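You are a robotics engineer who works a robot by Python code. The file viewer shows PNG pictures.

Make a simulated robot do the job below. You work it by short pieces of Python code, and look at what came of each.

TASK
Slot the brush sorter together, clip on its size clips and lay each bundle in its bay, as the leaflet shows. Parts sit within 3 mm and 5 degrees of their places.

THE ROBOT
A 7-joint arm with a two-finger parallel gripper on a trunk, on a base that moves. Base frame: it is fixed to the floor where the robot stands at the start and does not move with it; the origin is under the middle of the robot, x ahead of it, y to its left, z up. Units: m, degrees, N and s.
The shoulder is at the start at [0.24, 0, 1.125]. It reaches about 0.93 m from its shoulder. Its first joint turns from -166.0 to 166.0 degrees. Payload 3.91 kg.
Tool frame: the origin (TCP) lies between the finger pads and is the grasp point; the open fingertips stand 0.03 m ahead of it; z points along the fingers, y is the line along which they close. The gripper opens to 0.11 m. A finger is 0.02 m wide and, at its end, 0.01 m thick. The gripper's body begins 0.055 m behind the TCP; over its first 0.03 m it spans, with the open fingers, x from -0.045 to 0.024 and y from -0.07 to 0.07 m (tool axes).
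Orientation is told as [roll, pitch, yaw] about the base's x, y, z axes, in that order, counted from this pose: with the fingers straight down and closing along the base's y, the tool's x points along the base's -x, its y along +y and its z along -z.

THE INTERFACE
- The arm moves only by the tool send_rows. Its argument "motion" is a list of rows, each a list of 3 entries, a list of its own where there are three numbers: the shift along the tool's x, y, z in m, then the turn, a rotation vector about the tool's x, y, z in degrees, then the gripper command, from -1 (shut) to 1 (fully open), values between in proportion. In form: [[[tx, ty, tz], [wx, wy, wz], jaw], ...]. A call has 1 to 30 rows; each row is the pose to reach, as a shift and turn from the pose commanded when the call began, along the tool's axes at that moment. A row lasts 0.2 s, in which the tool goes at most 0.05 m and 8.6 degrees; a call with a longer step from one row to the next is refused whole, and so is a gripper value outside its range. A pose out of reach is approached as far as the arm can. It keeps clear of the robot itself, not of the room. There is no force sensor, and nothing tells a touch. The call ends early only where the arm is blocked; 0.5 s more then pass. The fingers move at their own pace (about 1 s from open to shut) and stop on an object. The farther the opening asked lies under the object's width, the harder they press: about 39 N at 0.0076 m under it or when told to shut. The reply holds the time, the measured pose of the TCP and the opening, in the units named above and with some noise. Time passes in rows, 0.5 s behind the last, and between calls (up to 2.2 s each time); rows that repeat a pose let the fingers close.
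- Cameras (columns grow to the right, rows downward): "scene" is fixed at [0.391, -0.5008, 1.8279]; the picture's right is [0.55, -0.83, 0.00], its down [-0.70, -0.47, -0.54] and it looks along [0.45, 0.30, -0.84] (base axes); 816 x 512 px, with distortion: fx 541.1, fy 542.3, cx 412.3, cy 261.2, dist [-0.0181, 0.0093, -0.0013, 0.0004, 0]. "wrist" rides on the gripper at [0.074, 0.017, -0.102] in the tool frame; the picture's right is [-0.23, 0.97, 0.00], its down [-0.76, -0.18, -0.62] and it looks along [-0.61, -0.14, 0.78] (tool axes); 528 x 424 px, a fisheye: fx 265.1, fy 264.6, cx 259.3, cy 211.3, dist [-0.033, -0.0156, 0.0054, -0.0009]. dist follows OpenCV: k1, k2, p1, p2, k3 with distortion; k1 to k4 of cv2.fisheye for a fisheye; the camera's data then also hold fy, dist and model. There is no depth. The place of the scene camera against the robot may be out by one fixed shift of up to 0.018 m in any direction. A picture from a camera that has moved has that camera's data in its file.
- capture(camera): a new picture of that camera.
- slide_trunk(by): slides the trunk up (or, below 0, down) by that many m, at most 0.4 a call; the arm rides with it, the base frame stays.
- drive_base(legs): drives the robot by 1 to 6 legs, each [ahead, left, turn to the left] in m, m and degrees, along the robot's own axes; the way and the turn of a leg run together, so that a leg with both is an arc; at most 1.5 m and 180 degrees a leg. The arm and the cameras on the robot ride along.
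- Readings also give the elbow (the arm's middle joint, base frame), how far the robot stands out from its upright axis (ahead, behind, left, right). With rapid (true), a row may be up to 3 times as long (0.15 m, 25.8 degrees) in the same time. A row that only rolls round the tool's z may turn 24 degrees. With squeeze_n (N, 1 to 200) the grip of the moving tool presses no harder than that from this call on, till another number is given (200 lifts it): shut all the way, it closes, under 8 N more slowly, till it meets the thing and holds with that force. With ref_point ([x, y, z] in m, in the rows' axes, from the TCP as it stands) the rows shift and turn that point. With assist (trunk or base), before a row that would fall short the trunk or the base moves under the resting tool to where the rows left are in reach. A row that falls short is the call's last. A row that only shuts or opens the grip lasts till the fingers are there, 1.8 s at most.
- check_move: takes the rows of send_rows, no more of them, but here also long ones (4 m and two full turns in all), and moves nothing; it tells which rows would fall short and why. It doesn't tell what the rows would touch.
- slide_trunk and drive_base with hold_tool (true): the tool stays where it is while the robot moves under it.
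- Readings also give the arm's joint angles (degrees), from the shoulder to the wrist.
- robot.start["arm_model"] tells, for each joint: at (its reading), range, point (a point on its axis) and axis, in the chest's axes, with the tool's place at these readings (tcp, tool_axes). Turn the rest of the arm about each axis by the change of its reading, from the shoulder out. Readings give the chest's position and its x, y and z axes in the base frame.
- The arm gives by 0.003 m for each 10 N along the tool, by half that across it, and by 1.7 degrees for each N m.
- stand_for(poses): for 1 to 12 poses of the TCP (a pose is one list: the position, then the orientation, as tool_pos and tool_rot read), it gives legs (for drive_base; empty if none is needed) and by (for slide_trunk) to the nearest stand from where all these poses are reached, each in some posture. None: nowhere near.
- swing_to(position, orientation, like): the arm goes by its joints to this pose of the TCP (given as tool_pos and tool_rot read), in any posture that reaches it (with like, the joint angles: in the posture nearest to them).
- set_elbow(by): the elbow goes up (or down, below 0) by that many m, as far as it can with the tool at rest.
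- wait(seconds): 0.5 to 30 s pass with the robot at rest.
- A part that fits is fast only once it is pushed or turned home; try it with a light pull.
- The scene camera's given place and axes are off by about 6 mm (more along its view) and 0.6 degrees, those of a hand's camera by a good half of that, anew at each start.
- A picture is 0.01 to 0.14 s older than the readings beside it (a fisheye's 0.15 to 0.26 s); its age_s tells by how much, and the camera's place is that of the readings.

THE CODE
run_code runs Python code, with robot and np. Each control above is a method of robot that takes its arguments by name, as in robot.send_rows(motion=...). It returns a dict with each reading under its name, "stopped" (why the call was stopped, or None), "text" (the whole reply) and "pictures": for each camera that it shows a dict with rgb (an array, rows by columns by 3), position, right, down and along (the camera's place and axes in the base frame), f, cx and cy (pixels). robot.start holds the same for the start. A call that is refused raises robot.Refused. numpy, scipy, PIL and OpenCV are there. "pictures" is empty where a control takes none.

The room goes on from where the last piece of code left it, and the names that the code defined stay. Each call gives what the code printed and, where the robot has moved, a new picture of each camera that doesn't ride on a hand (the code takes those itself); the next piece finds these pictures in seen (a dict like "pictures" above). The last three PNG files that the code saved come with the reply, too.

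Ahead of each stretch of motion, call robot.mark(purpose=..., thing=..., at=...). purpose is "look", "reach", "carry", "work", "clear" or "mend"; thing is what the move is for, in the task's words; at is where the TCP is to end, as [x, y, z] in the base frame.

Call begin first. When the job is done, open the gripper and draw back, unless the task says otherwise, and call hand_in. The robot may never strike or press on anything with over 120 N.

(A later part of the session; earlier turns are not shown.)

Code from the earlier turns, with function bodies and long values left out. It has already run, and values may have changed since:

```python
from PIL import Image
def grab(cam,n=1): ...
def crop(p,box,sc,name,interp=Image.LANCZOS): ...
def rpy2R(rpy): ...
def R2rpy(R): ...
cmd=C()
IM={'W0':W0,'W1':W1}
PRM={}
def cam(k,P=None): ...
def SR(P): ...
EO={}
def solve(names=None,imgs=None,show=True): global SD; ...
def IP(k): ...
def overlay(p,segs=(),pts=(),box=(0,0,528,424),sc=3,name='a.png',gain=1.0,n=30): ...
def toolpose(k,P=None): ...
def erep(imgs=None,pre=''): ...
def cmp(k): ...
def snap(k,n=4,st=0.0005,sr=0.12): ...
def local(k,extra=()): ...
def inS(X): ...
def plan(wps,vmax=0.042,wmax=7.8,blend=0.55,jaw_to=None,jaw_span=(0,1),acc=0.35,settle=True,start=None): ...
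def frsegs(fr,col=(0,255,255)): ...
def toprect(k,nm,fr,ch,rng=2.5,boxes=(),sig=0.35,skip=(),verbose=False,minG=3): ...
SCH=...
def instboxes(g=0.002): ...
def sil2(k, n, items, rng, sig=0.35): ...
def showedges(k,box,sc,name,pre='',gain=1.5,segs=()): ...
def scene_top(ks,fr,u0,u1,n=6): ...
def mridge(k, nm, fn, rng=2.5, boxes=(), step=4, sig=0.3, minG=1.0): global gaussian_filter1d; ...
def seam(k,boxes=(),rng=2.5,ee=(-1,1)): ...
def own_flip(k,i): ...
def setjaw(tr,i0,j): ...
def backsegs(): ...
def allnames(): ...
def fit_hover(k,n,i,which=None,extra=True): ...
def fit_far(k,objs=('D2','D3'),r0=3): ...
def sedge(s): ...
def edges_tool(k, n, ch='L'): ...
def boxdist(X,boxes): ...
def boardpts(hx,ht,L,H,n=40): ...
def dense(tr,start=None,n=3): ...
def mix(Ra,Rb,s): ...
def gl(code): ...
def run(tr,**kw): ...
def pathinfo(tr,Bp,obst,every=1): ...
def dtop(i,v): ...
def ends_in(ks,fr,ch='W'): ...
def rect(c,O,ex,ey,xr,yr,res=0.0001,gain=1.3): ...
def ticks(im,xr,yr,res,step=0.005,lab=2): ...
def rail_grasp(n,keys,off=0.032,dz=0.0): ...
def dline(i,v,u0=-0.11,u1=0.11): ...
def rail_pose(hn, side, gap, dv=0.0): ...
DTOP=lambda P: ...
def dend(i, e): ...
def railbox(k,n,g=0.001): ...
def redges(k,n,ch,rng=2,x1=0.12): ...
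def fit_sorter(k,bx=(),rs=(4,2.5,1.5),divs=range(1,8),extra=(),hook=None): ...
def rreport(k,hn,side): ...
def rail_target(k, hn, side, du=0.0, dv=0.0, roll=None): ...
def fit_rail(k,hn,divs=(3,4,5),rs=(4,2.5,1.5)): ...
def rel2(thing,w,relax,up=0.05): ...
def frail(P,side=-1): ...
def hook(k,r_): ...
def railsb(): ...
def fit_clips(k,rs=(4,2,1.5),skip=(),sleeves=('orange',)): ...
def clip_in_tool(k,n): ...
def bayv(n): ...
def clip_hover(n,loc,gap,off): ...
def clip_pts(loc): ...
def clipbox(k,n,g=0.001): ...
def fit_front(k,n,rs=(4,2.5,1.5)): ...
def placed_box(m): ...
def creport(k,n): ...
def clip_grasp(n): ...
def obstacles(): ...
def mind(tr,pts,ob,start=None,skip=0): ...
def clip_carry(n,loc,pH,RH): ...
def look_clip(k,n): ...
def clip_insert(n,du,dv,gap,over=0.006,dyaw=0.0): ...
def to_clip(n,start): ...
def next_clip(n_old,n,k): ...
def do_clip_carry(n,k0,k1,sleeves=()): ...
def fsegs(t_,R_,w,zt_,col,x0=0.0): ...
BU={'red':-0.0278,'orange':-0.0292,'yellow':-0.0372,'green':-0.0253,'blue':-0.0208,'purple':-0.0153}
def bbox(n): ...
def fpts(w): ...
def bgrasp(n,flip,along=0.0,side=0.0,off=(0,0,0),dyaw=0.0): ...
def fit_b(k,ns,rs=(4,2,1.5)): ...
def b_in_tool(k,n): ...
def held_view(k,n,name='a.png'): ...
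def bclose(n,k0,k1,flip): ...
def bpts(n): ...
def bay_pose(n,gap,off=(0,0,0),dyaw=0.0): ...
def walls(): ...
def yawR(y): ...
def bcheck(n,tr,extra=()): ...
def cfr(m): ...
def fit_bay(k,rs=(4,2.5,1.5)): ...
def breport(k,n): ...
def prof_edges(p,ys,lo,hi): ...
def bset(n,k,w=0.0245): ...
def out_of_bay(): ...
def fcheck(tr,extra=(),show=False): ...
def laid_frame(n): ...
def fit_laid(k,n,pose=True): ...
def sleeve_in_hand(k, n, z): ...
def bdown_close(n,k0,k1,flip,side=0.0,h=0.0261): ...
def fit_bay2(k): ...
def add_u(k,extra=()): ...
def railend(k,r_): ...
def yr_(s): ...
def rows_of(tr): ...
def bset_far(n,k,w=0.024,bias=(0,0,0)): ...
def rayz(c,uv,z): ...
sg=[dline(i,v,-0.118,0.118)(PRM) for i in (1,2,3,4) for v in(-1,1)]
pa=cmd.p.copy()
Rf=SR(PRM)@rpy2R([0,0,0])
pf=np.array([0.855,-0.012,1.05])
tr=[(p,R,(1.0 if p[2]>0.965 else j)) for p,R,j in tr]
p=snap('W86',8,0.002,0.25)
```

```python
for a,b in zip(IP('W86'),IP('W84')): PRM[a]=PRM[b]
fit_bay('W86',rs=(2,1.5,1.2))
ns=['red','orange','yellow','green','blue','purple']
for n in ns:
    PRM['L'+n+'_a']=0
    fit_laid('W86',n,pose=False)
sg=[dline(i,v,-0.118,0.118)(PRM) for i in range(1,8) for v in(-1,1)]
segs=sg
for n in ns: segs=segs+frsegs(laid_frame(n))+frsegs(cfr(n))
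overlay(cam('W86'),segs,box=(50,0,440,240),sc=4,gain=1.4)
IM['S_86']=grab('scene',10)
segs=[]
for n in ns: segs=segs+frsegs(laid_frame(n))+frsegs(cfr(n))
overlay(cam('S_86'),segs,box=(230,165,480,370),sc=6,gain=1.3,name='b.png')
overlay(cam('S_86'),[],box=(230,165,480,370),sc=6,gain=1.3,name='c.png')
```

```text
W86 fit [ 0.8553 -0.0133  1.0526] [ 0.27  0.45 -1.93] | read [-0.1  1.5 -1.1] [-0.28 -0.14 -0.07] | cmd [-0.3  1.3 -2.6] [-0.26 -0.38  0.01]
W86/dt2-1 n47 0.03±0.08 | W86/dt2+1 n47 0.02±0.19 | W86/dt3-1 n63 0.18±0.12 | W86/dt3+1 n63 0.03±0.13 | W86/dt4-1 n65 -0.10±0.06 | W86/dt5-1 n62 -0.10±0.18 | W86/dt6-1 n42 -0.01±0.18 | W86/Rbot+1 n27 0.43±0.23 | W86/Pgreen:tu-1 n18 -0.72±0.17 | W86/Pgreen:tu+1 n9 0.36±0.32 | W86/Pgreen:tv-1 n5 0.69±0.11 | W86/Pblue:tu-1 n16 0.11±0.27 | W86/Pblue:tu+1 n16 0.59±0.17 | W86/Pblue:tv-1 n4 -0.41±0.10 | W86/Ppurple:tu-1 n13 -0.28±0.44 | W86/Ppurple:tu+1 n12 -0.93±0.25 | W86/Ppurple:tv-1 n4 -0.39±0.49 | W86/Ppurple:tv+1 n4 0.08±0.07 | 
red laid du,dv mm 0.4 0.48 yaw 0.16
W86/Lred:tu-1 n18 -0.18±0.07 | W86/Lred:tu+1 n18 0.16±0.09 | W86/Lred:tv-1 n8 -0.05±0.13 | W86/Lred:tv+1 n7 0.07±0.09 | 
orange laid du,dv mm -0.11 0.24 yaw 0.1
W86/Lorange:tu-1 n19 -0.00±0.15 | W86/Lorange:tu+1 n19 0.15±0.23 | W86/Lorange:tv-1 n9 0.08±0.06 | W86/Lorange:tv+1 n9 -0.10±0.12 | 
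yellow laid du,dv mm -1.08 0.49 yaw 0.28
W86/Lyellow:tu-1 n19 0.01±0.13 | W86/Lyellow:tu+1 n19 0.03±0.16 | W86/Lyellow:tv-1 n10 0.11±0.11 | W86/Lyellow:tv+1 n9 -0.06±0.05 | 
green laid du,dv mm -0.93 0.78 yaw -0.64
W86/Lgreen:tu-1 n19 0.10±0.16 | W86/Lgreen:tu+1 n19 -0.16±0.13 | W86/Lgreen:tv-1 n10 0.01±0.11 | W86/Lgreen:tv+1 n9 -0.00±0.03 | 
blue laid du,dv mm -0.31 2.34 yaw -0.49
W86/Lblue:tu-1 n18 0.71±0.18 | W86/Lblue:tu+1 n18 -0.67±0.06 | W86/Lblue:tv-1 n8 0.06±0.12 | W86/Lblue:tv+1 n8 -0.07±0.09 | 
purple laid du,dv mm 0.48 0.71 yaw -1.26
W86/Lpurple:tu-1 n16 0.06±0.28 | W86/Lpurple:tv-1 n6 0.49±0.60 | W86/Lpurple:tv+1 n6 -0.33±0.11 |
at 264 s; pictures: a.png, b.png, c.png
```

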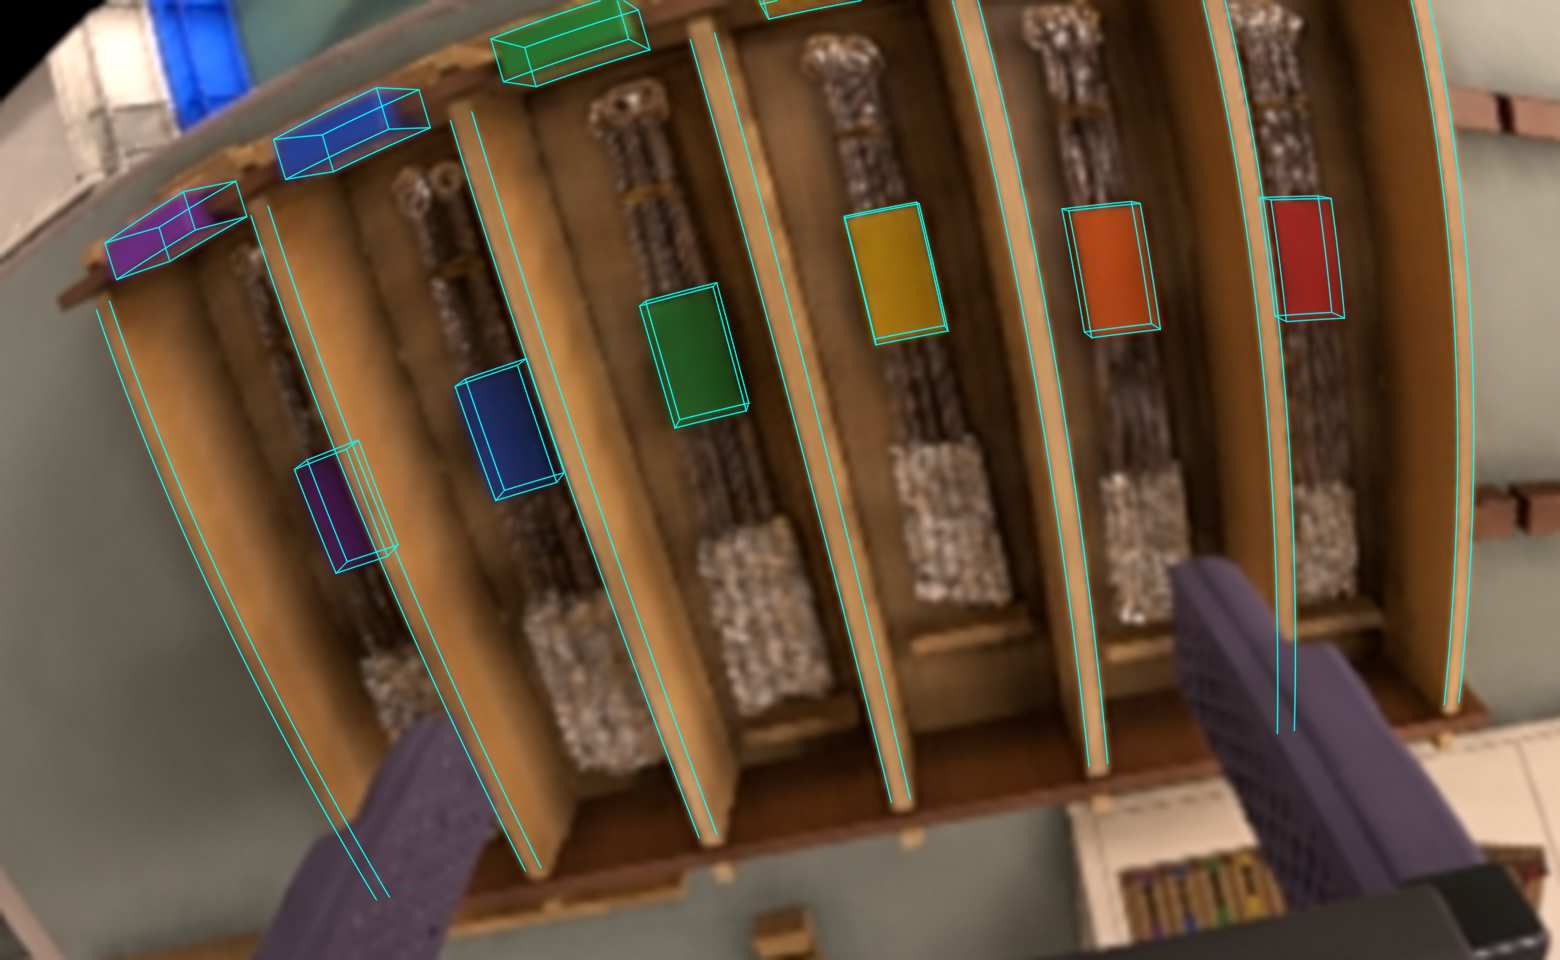

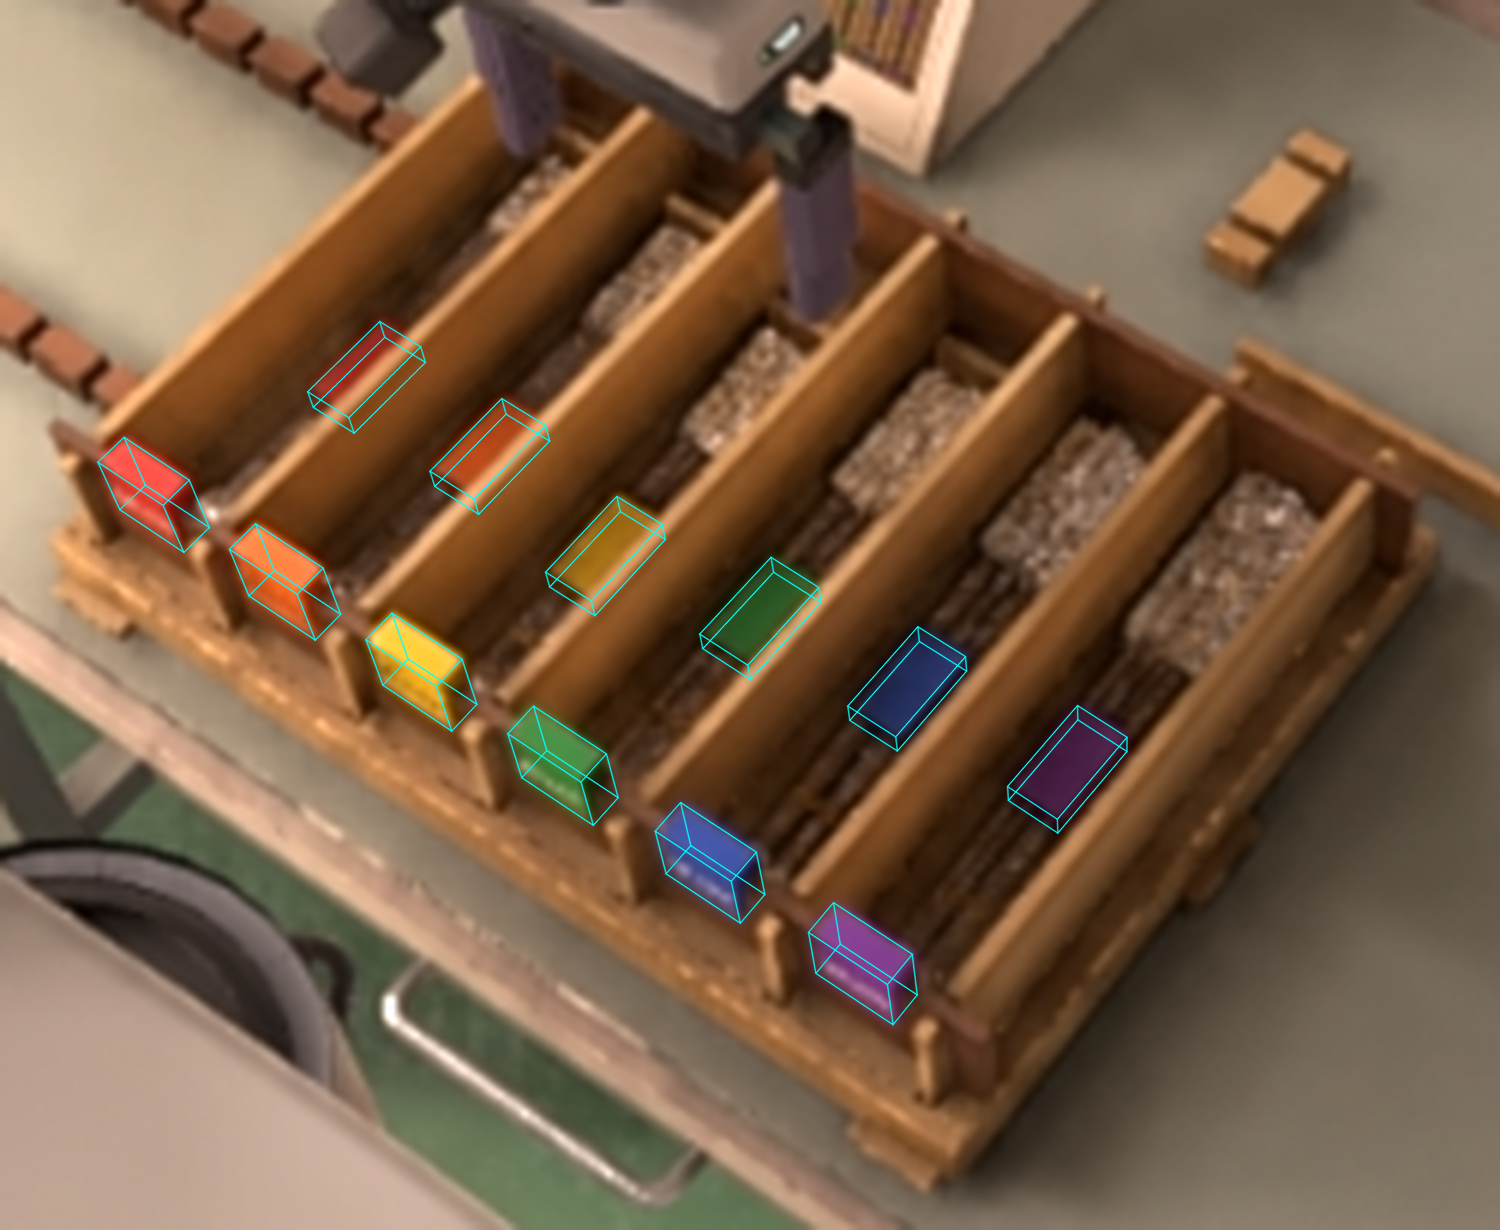

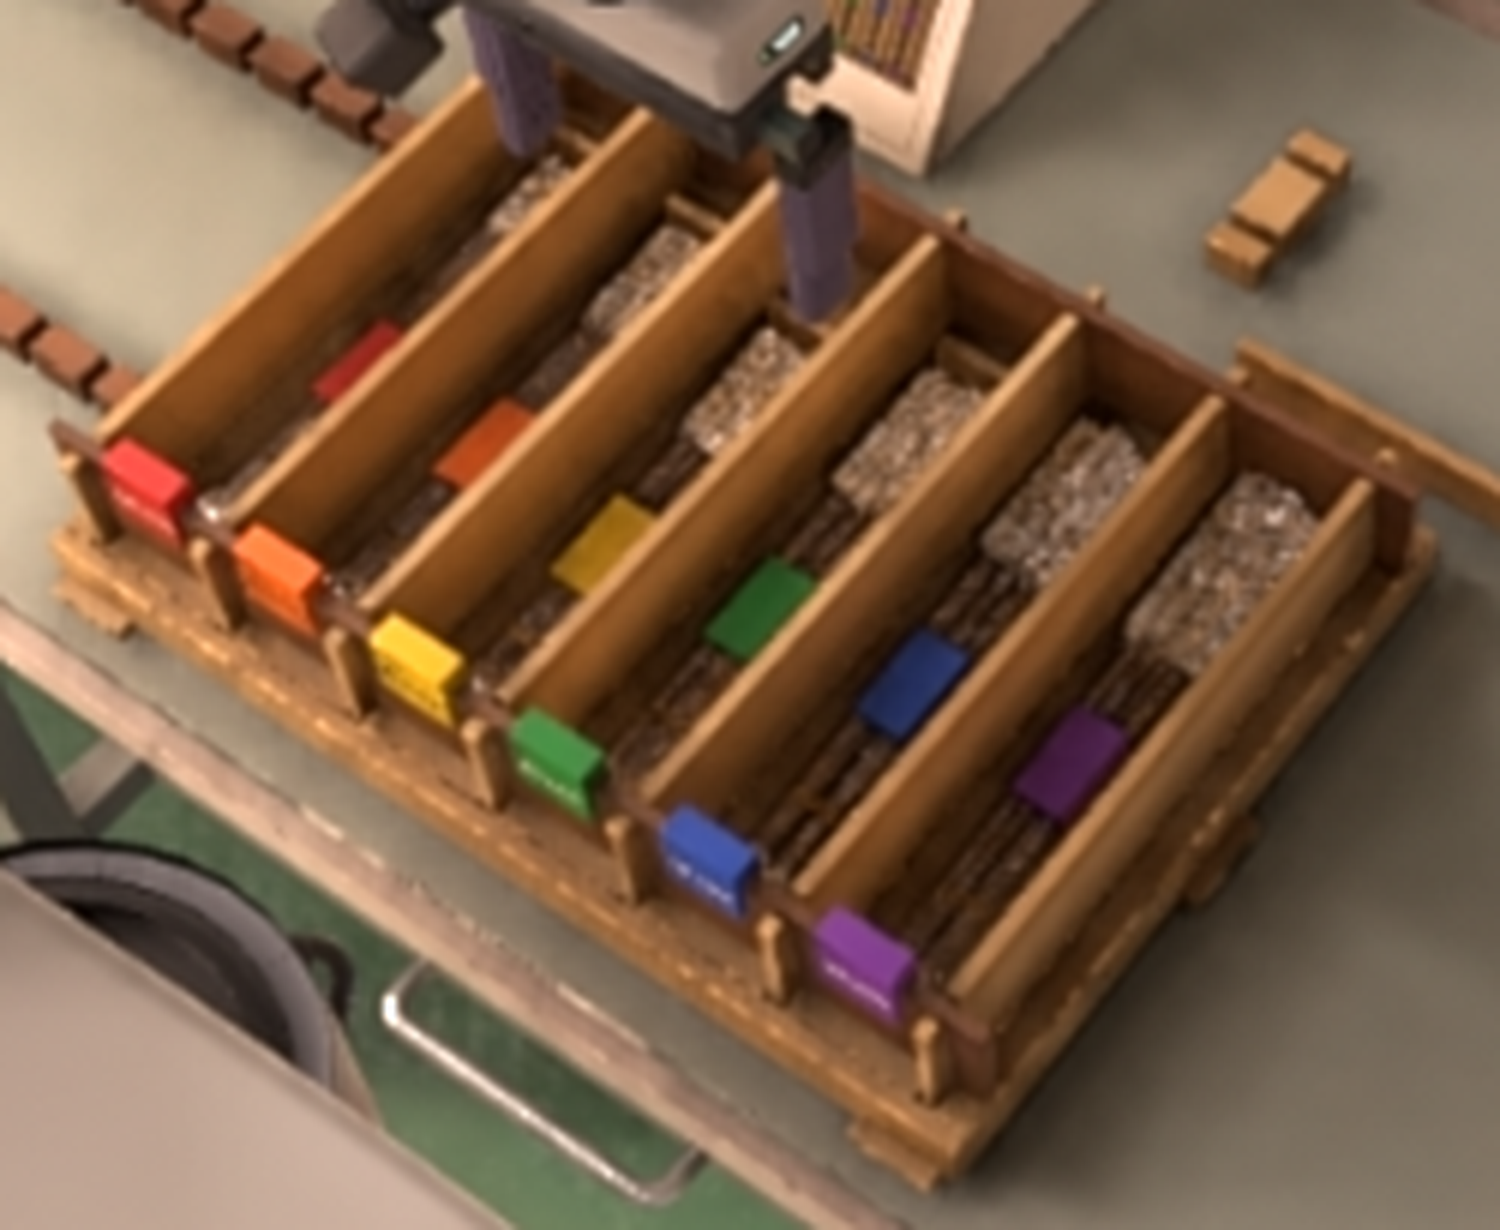

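```python
showedges('W86',(140,70,220,140),16,'a.png',pre='Lblue',gain=2.2,segs=frsegs(laid_frame('blue')))
print({n:(round(PRM[n+'_w']*1000,2),round((PRM[n+'_zt']-PRM['zt'])*1000,2)) for n in ns}, PRM['bL'])
cmp('W81'); cmp('W80'); cmp('W79')
overlay(cam('W81'),frsegs(laid_frame('blue'))+[dline(i,v,-0.118,0.118)(PRM) for i in (4,5,6,7) for v in(-1,1)],box=(60,0,420,260),sc=4,gain=1.8,name='b.png')
```

```text
{'red': (20.98, 9.25), 'orange': (21.7, 11.55), 'yellow': (21.6, 10.69), 'green': (22.26, 11.38), 'blue': (21.41, 13.9), 'purple': (21.68, 13.77)} 0.040509465880073196
W81 fit [ 0.8346 -0.1094  0.8683] [ 0.12  0.2  -1.64] | read [1.1 0.1 0.1] [-0.02 -0.2  -0.06] | cmd [ 0.3  0.6 -2.3] [-0.09 -0.13 -0.11]
W80 fit [ 0.8375 -0.1116  0.8737] [-0.1  0.2 -2.1] | read [-0.4  0.9 -1.5] [-0.01 -0.19  0.1 ] | cmd [-1.4  1.7 -1.6] [ 0.12 -0.13  0.17]
W79 fit [0.8425 0.3446 0.8424] [-0.06  0.05 82.98] | read [ 0.1 -0.6  0. ] [ 0.04 -0.04  0.02] | cmd [-0.8  0.1 -1.1] [ 0.06  0.06 -0.1 ]
at 264 s; pictures: a.png, b.png
```

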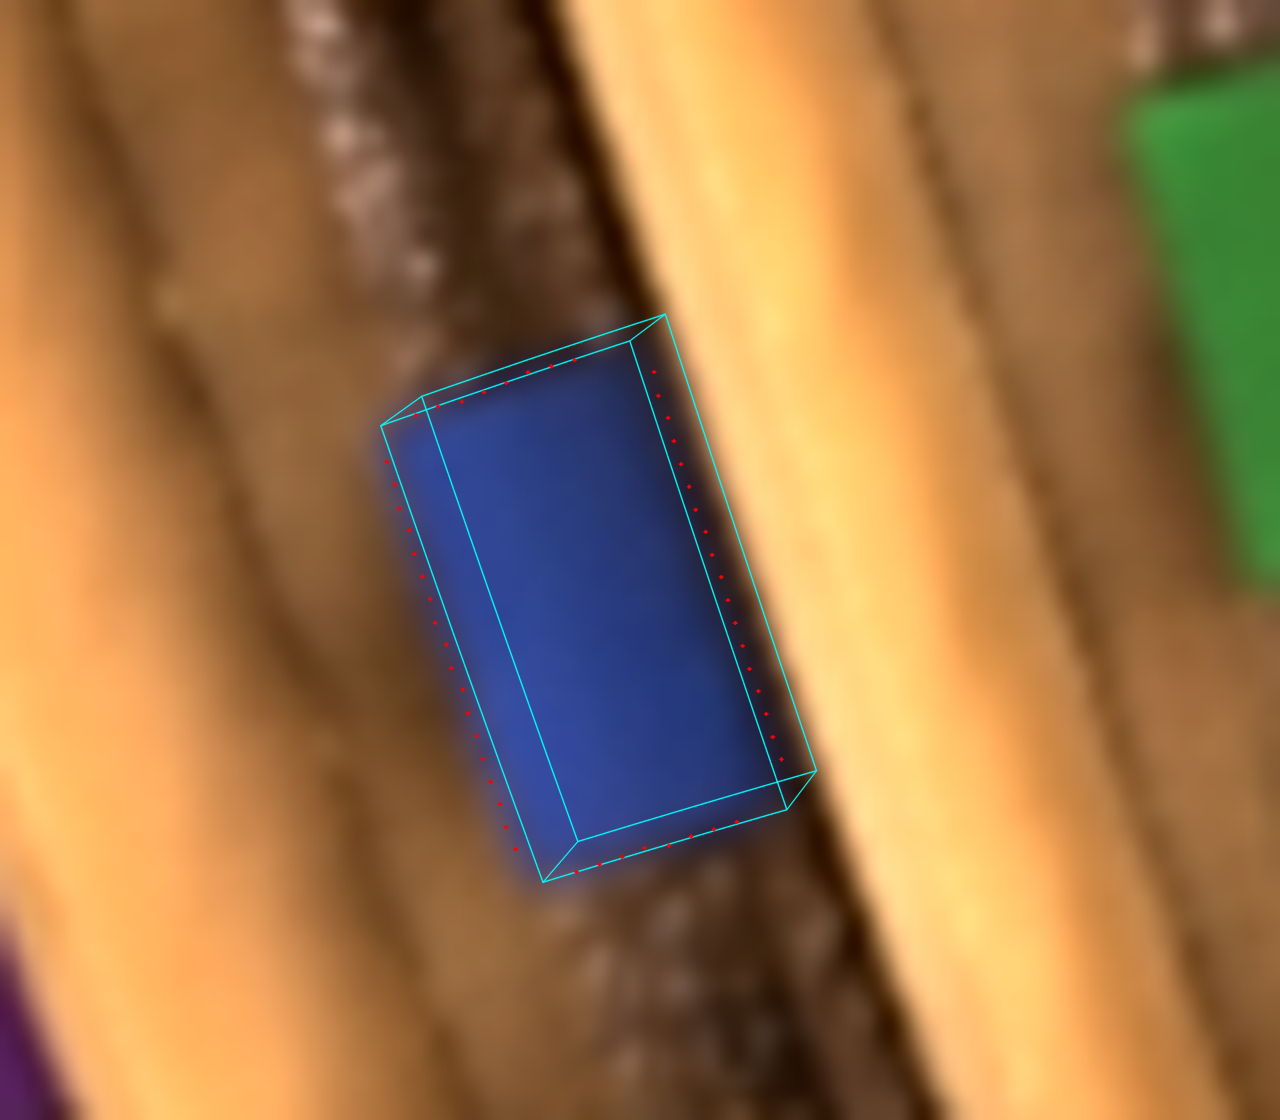

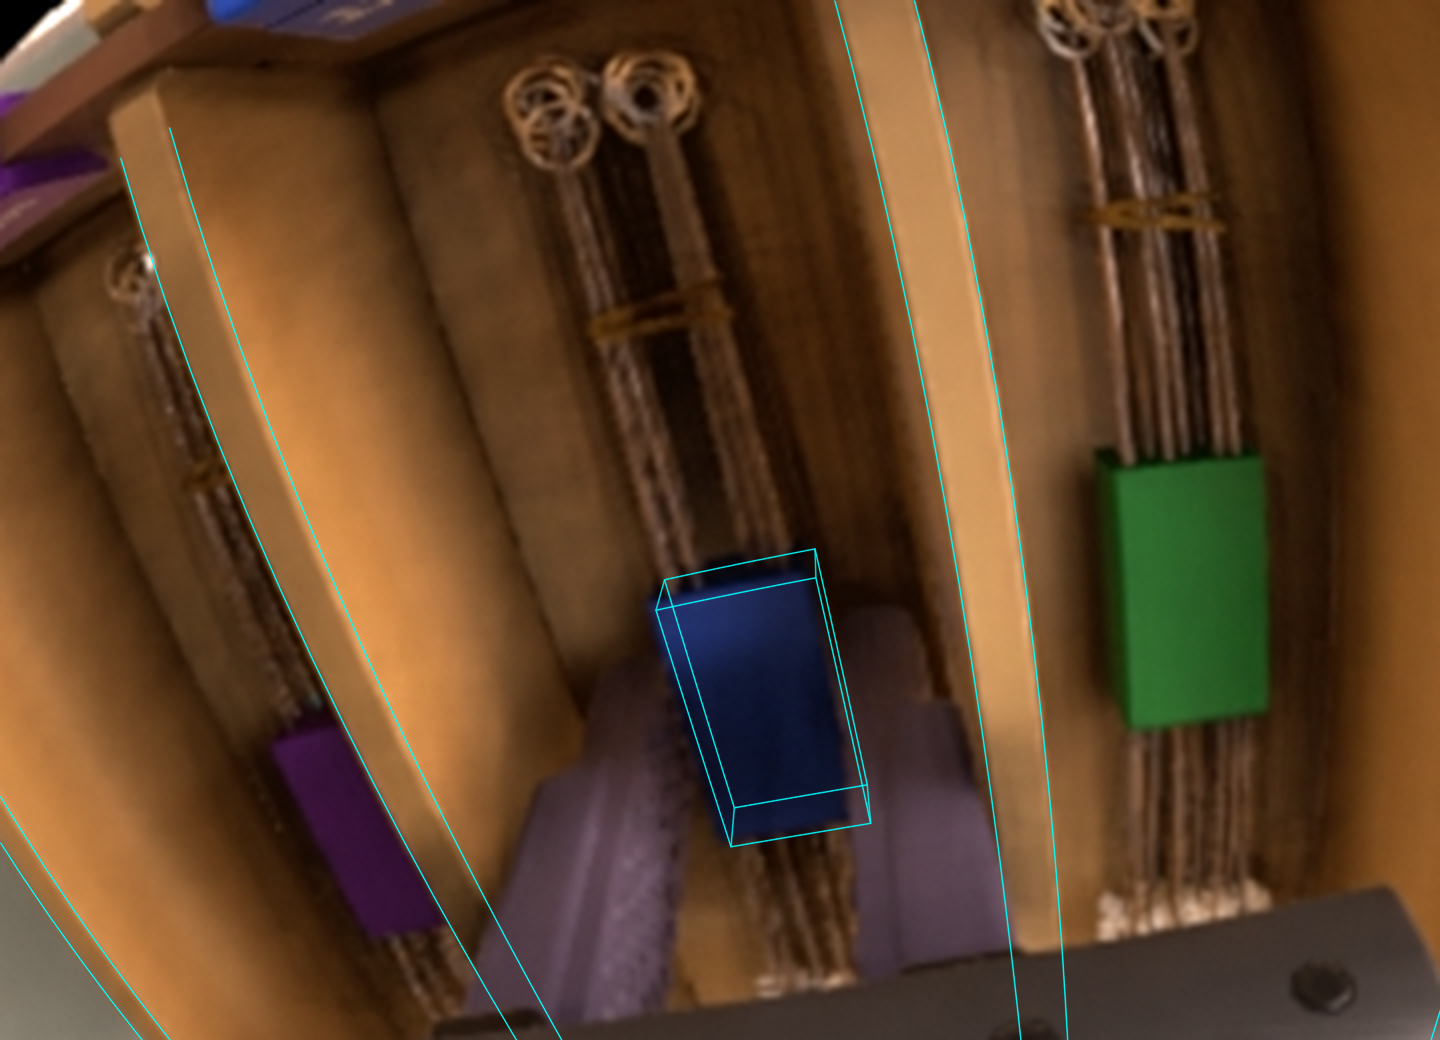

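```python
toprect('W86','Lblue',laid_frame('blue'),SCH['blue'],2,sig=0.5,boxes=instboxes(0.0005),minG=1.5,skip=('tu+1',)); EO.pop(('W86','Lblue:tu+1'),None)
solve(['Lblue'+s for s in('_u','_v','_a')],imgs=['W86'],show=False)
print('blue',(PRM['Lblue_u']-BU['blue'])*1000,(PRM['Lblue_v']-bayv('blue'))*1000,np.degrees(PRM['Lblue_a']))
s0=robot.start['pictures']['scene']['rgb']; s1=IM['S_86']['rgb']
Image.fromarray(np.vstack([s0,s1])).resize((1224,1536),Image.LANCZOS).save('a.png')
d=np.abs(s0.astype(float)-s1.astype(float)).mean(2)
Image.fromarray(np.clip(d*5,0,255).astype(np.uint8)).resize((1224,768)).save('b.png')
crop(IM['S_82'],(250,0,430,200),7,'c.png')
print([k for k in IM])
```

```text
blue -0.3133195449668835 1.347918225435854 -0.6251086868442846
['W0', 'W1', 'W2', 'W3', 'S0', 'W4', 'W5', 'S1', 'W6', 'W7', 'W8', 'S2', 'W9', 'S3', 'W10', 'W11', 'S4', 'W12', 'W13', 'W14', 'W15', 'W16', 'W17', 'W18', 'S_W18', 'W19', 'W20', 'W21', 'S_W21', 'W22', 'S_W22', 'S_a', 'W23', 'W24', 'W25', 'S_W25', 'W26', 'W27', 'W28', 'W29', 'S_W29', 'S_i6', 'W30', 'W31', 'S_30', 'W32', 'S_32', 'W33', 'S_W33', 'S_i7', 'W34', 'W35', 'S_35', 'W36', 'W37', 'S_37', 'W38', 'S_38', 'W39', 'S_39', 'W40', 'W41', 'S_41', 'W42', 'W43', 'W44', 'S_44', 'W45', 'W46', 'W47', 'W48', 'W49', 'W50', 'W51', 'W52', 'W53', 'S_53', 'W54', 'S_54', 'W55', 'W56', 'W57', 'W58', 'W59', 'W60', 'W61', 'S_62', 'S_48', 'W62', 'W63', 'W64', 'W65', 'W66', 'W67', 'W68', 'S_68', 'W69', 'W70', 'W71', 'W72', 'W73', 'W74', 'W75', 'W76', 'W77', 'W78', 'S_78', 'W79', 'W80', 'W81', 'S_82', 'W82', 'W83', 'W84', 'W85', 'W86', 'S_86']
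at 264 s; pictures: a.png, b.png, c.png
```

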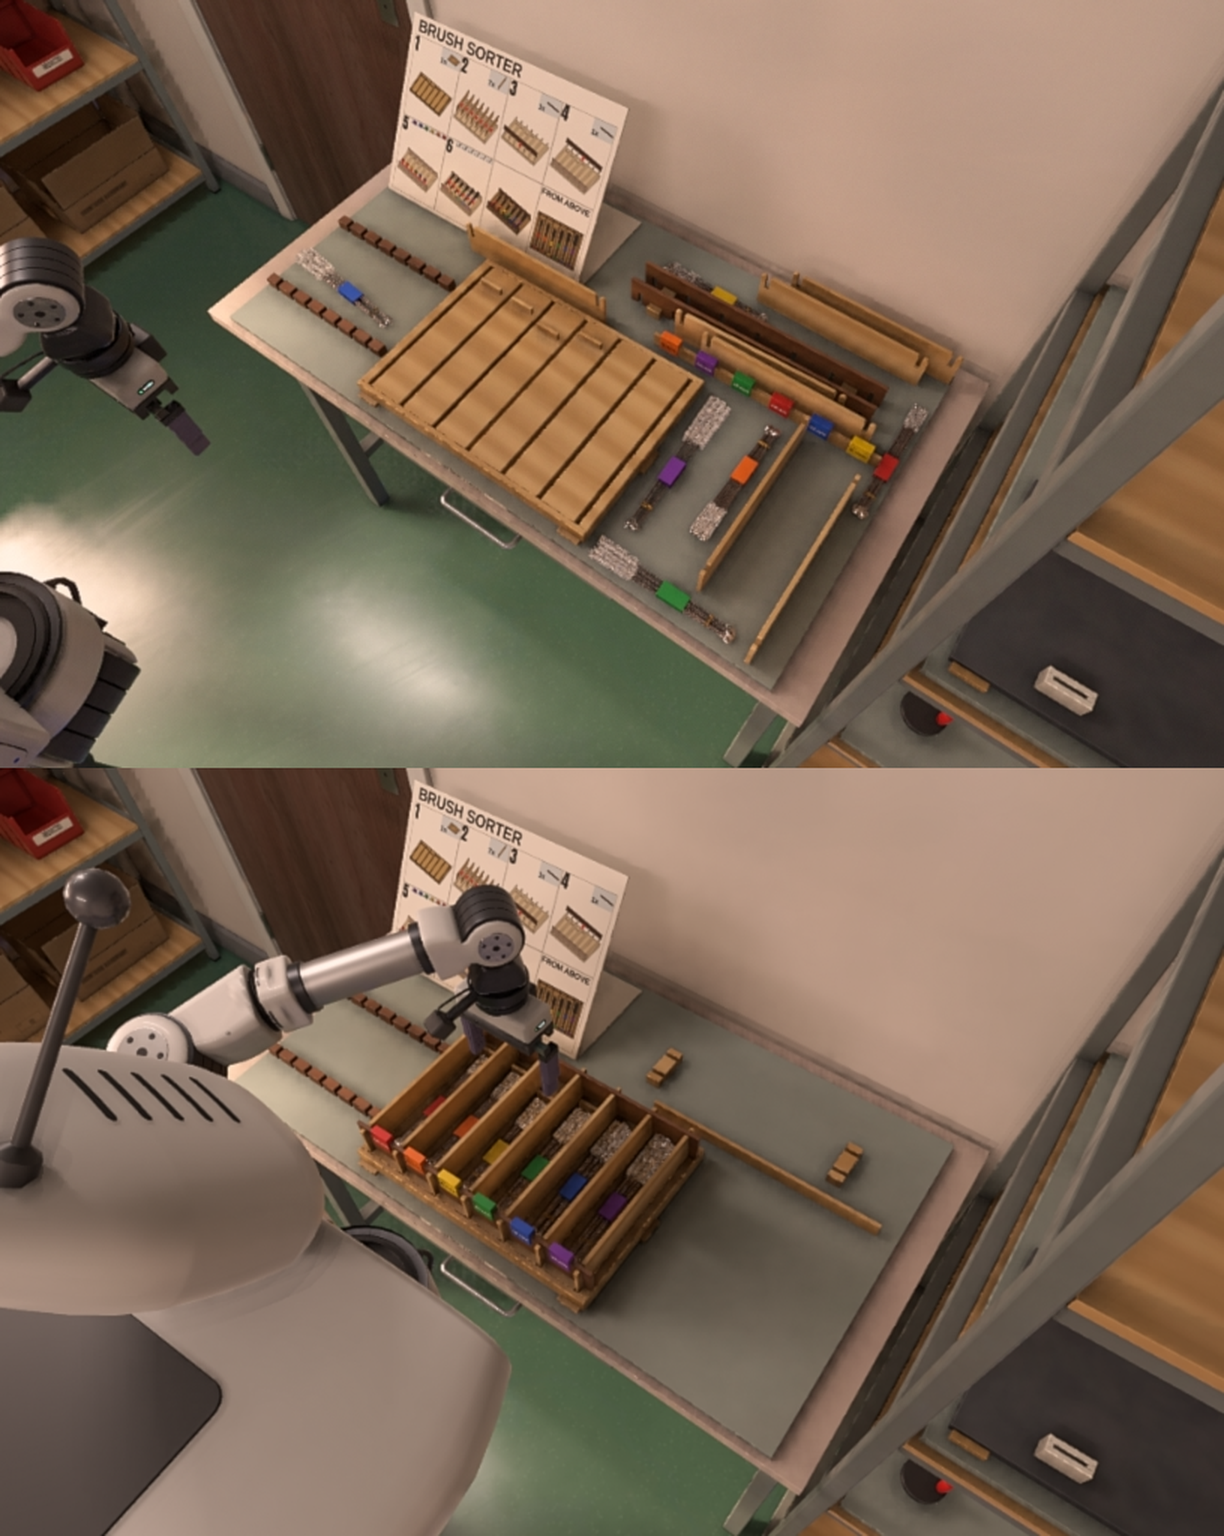

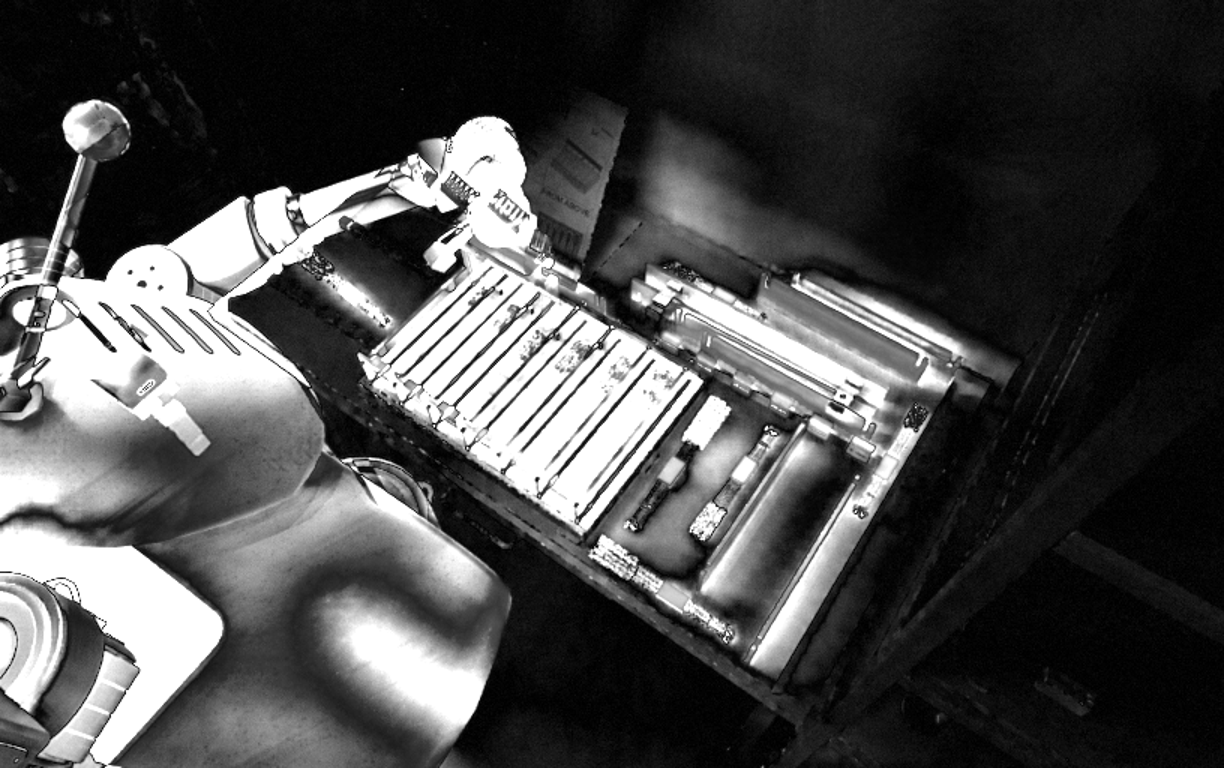

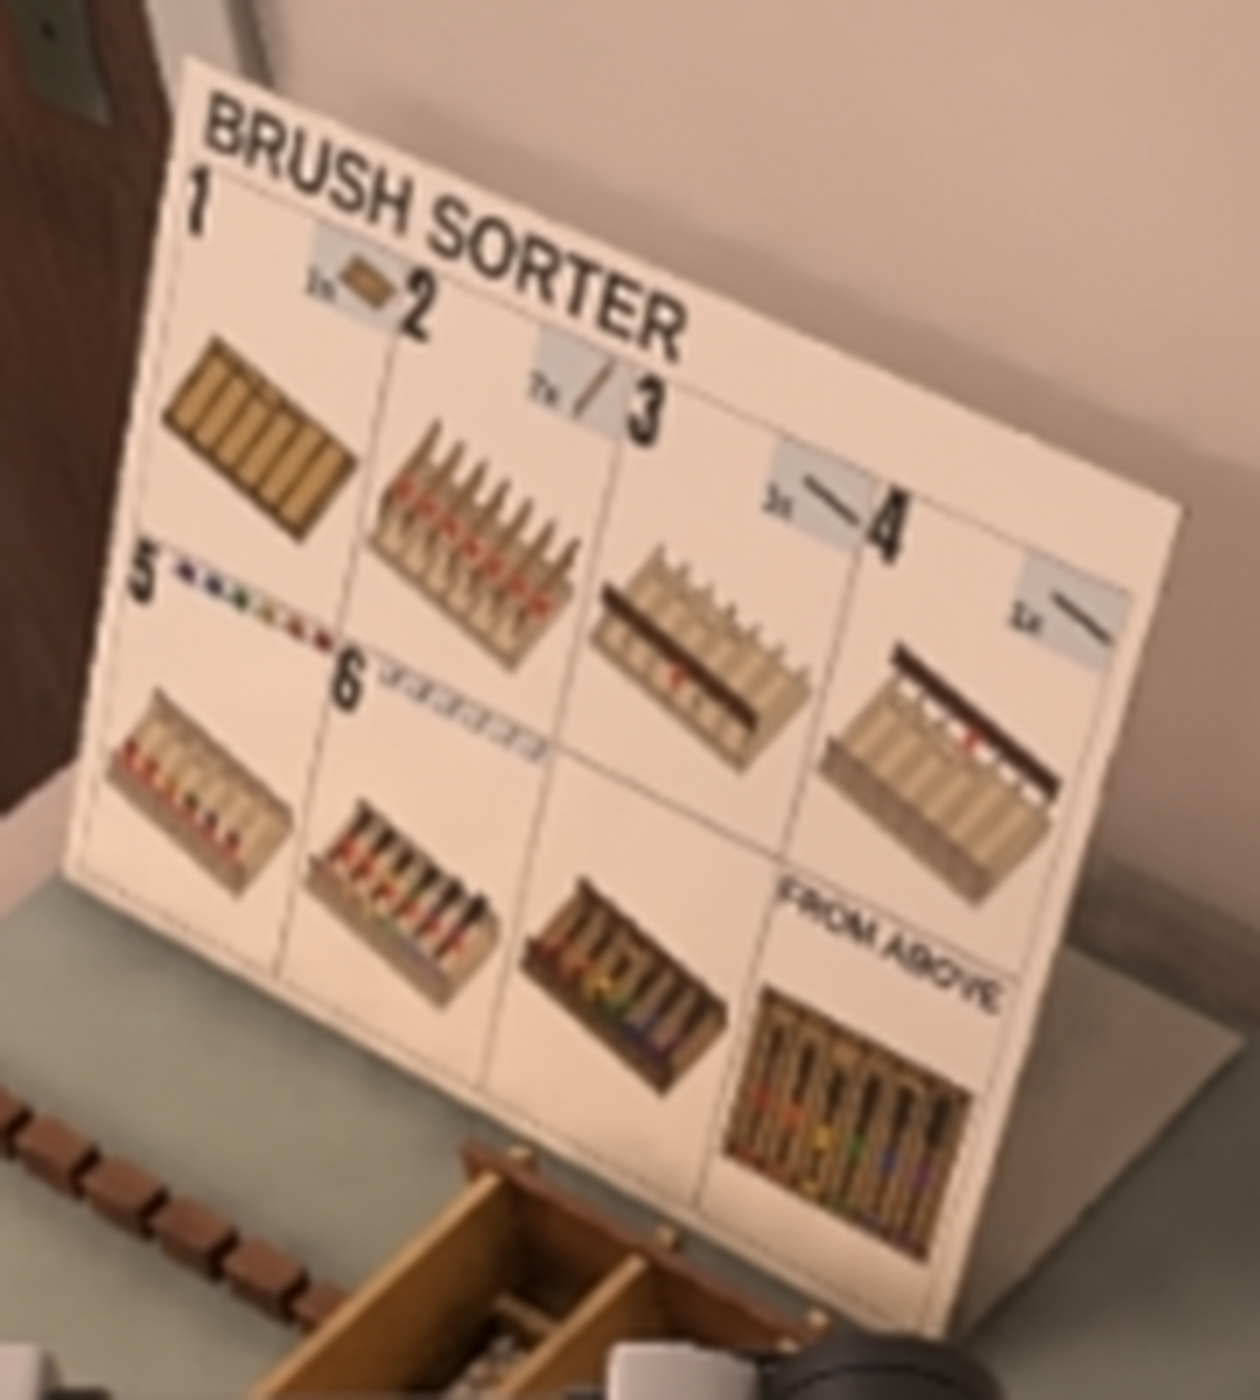

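Request:
hand_in()

```text
Handed in.
```

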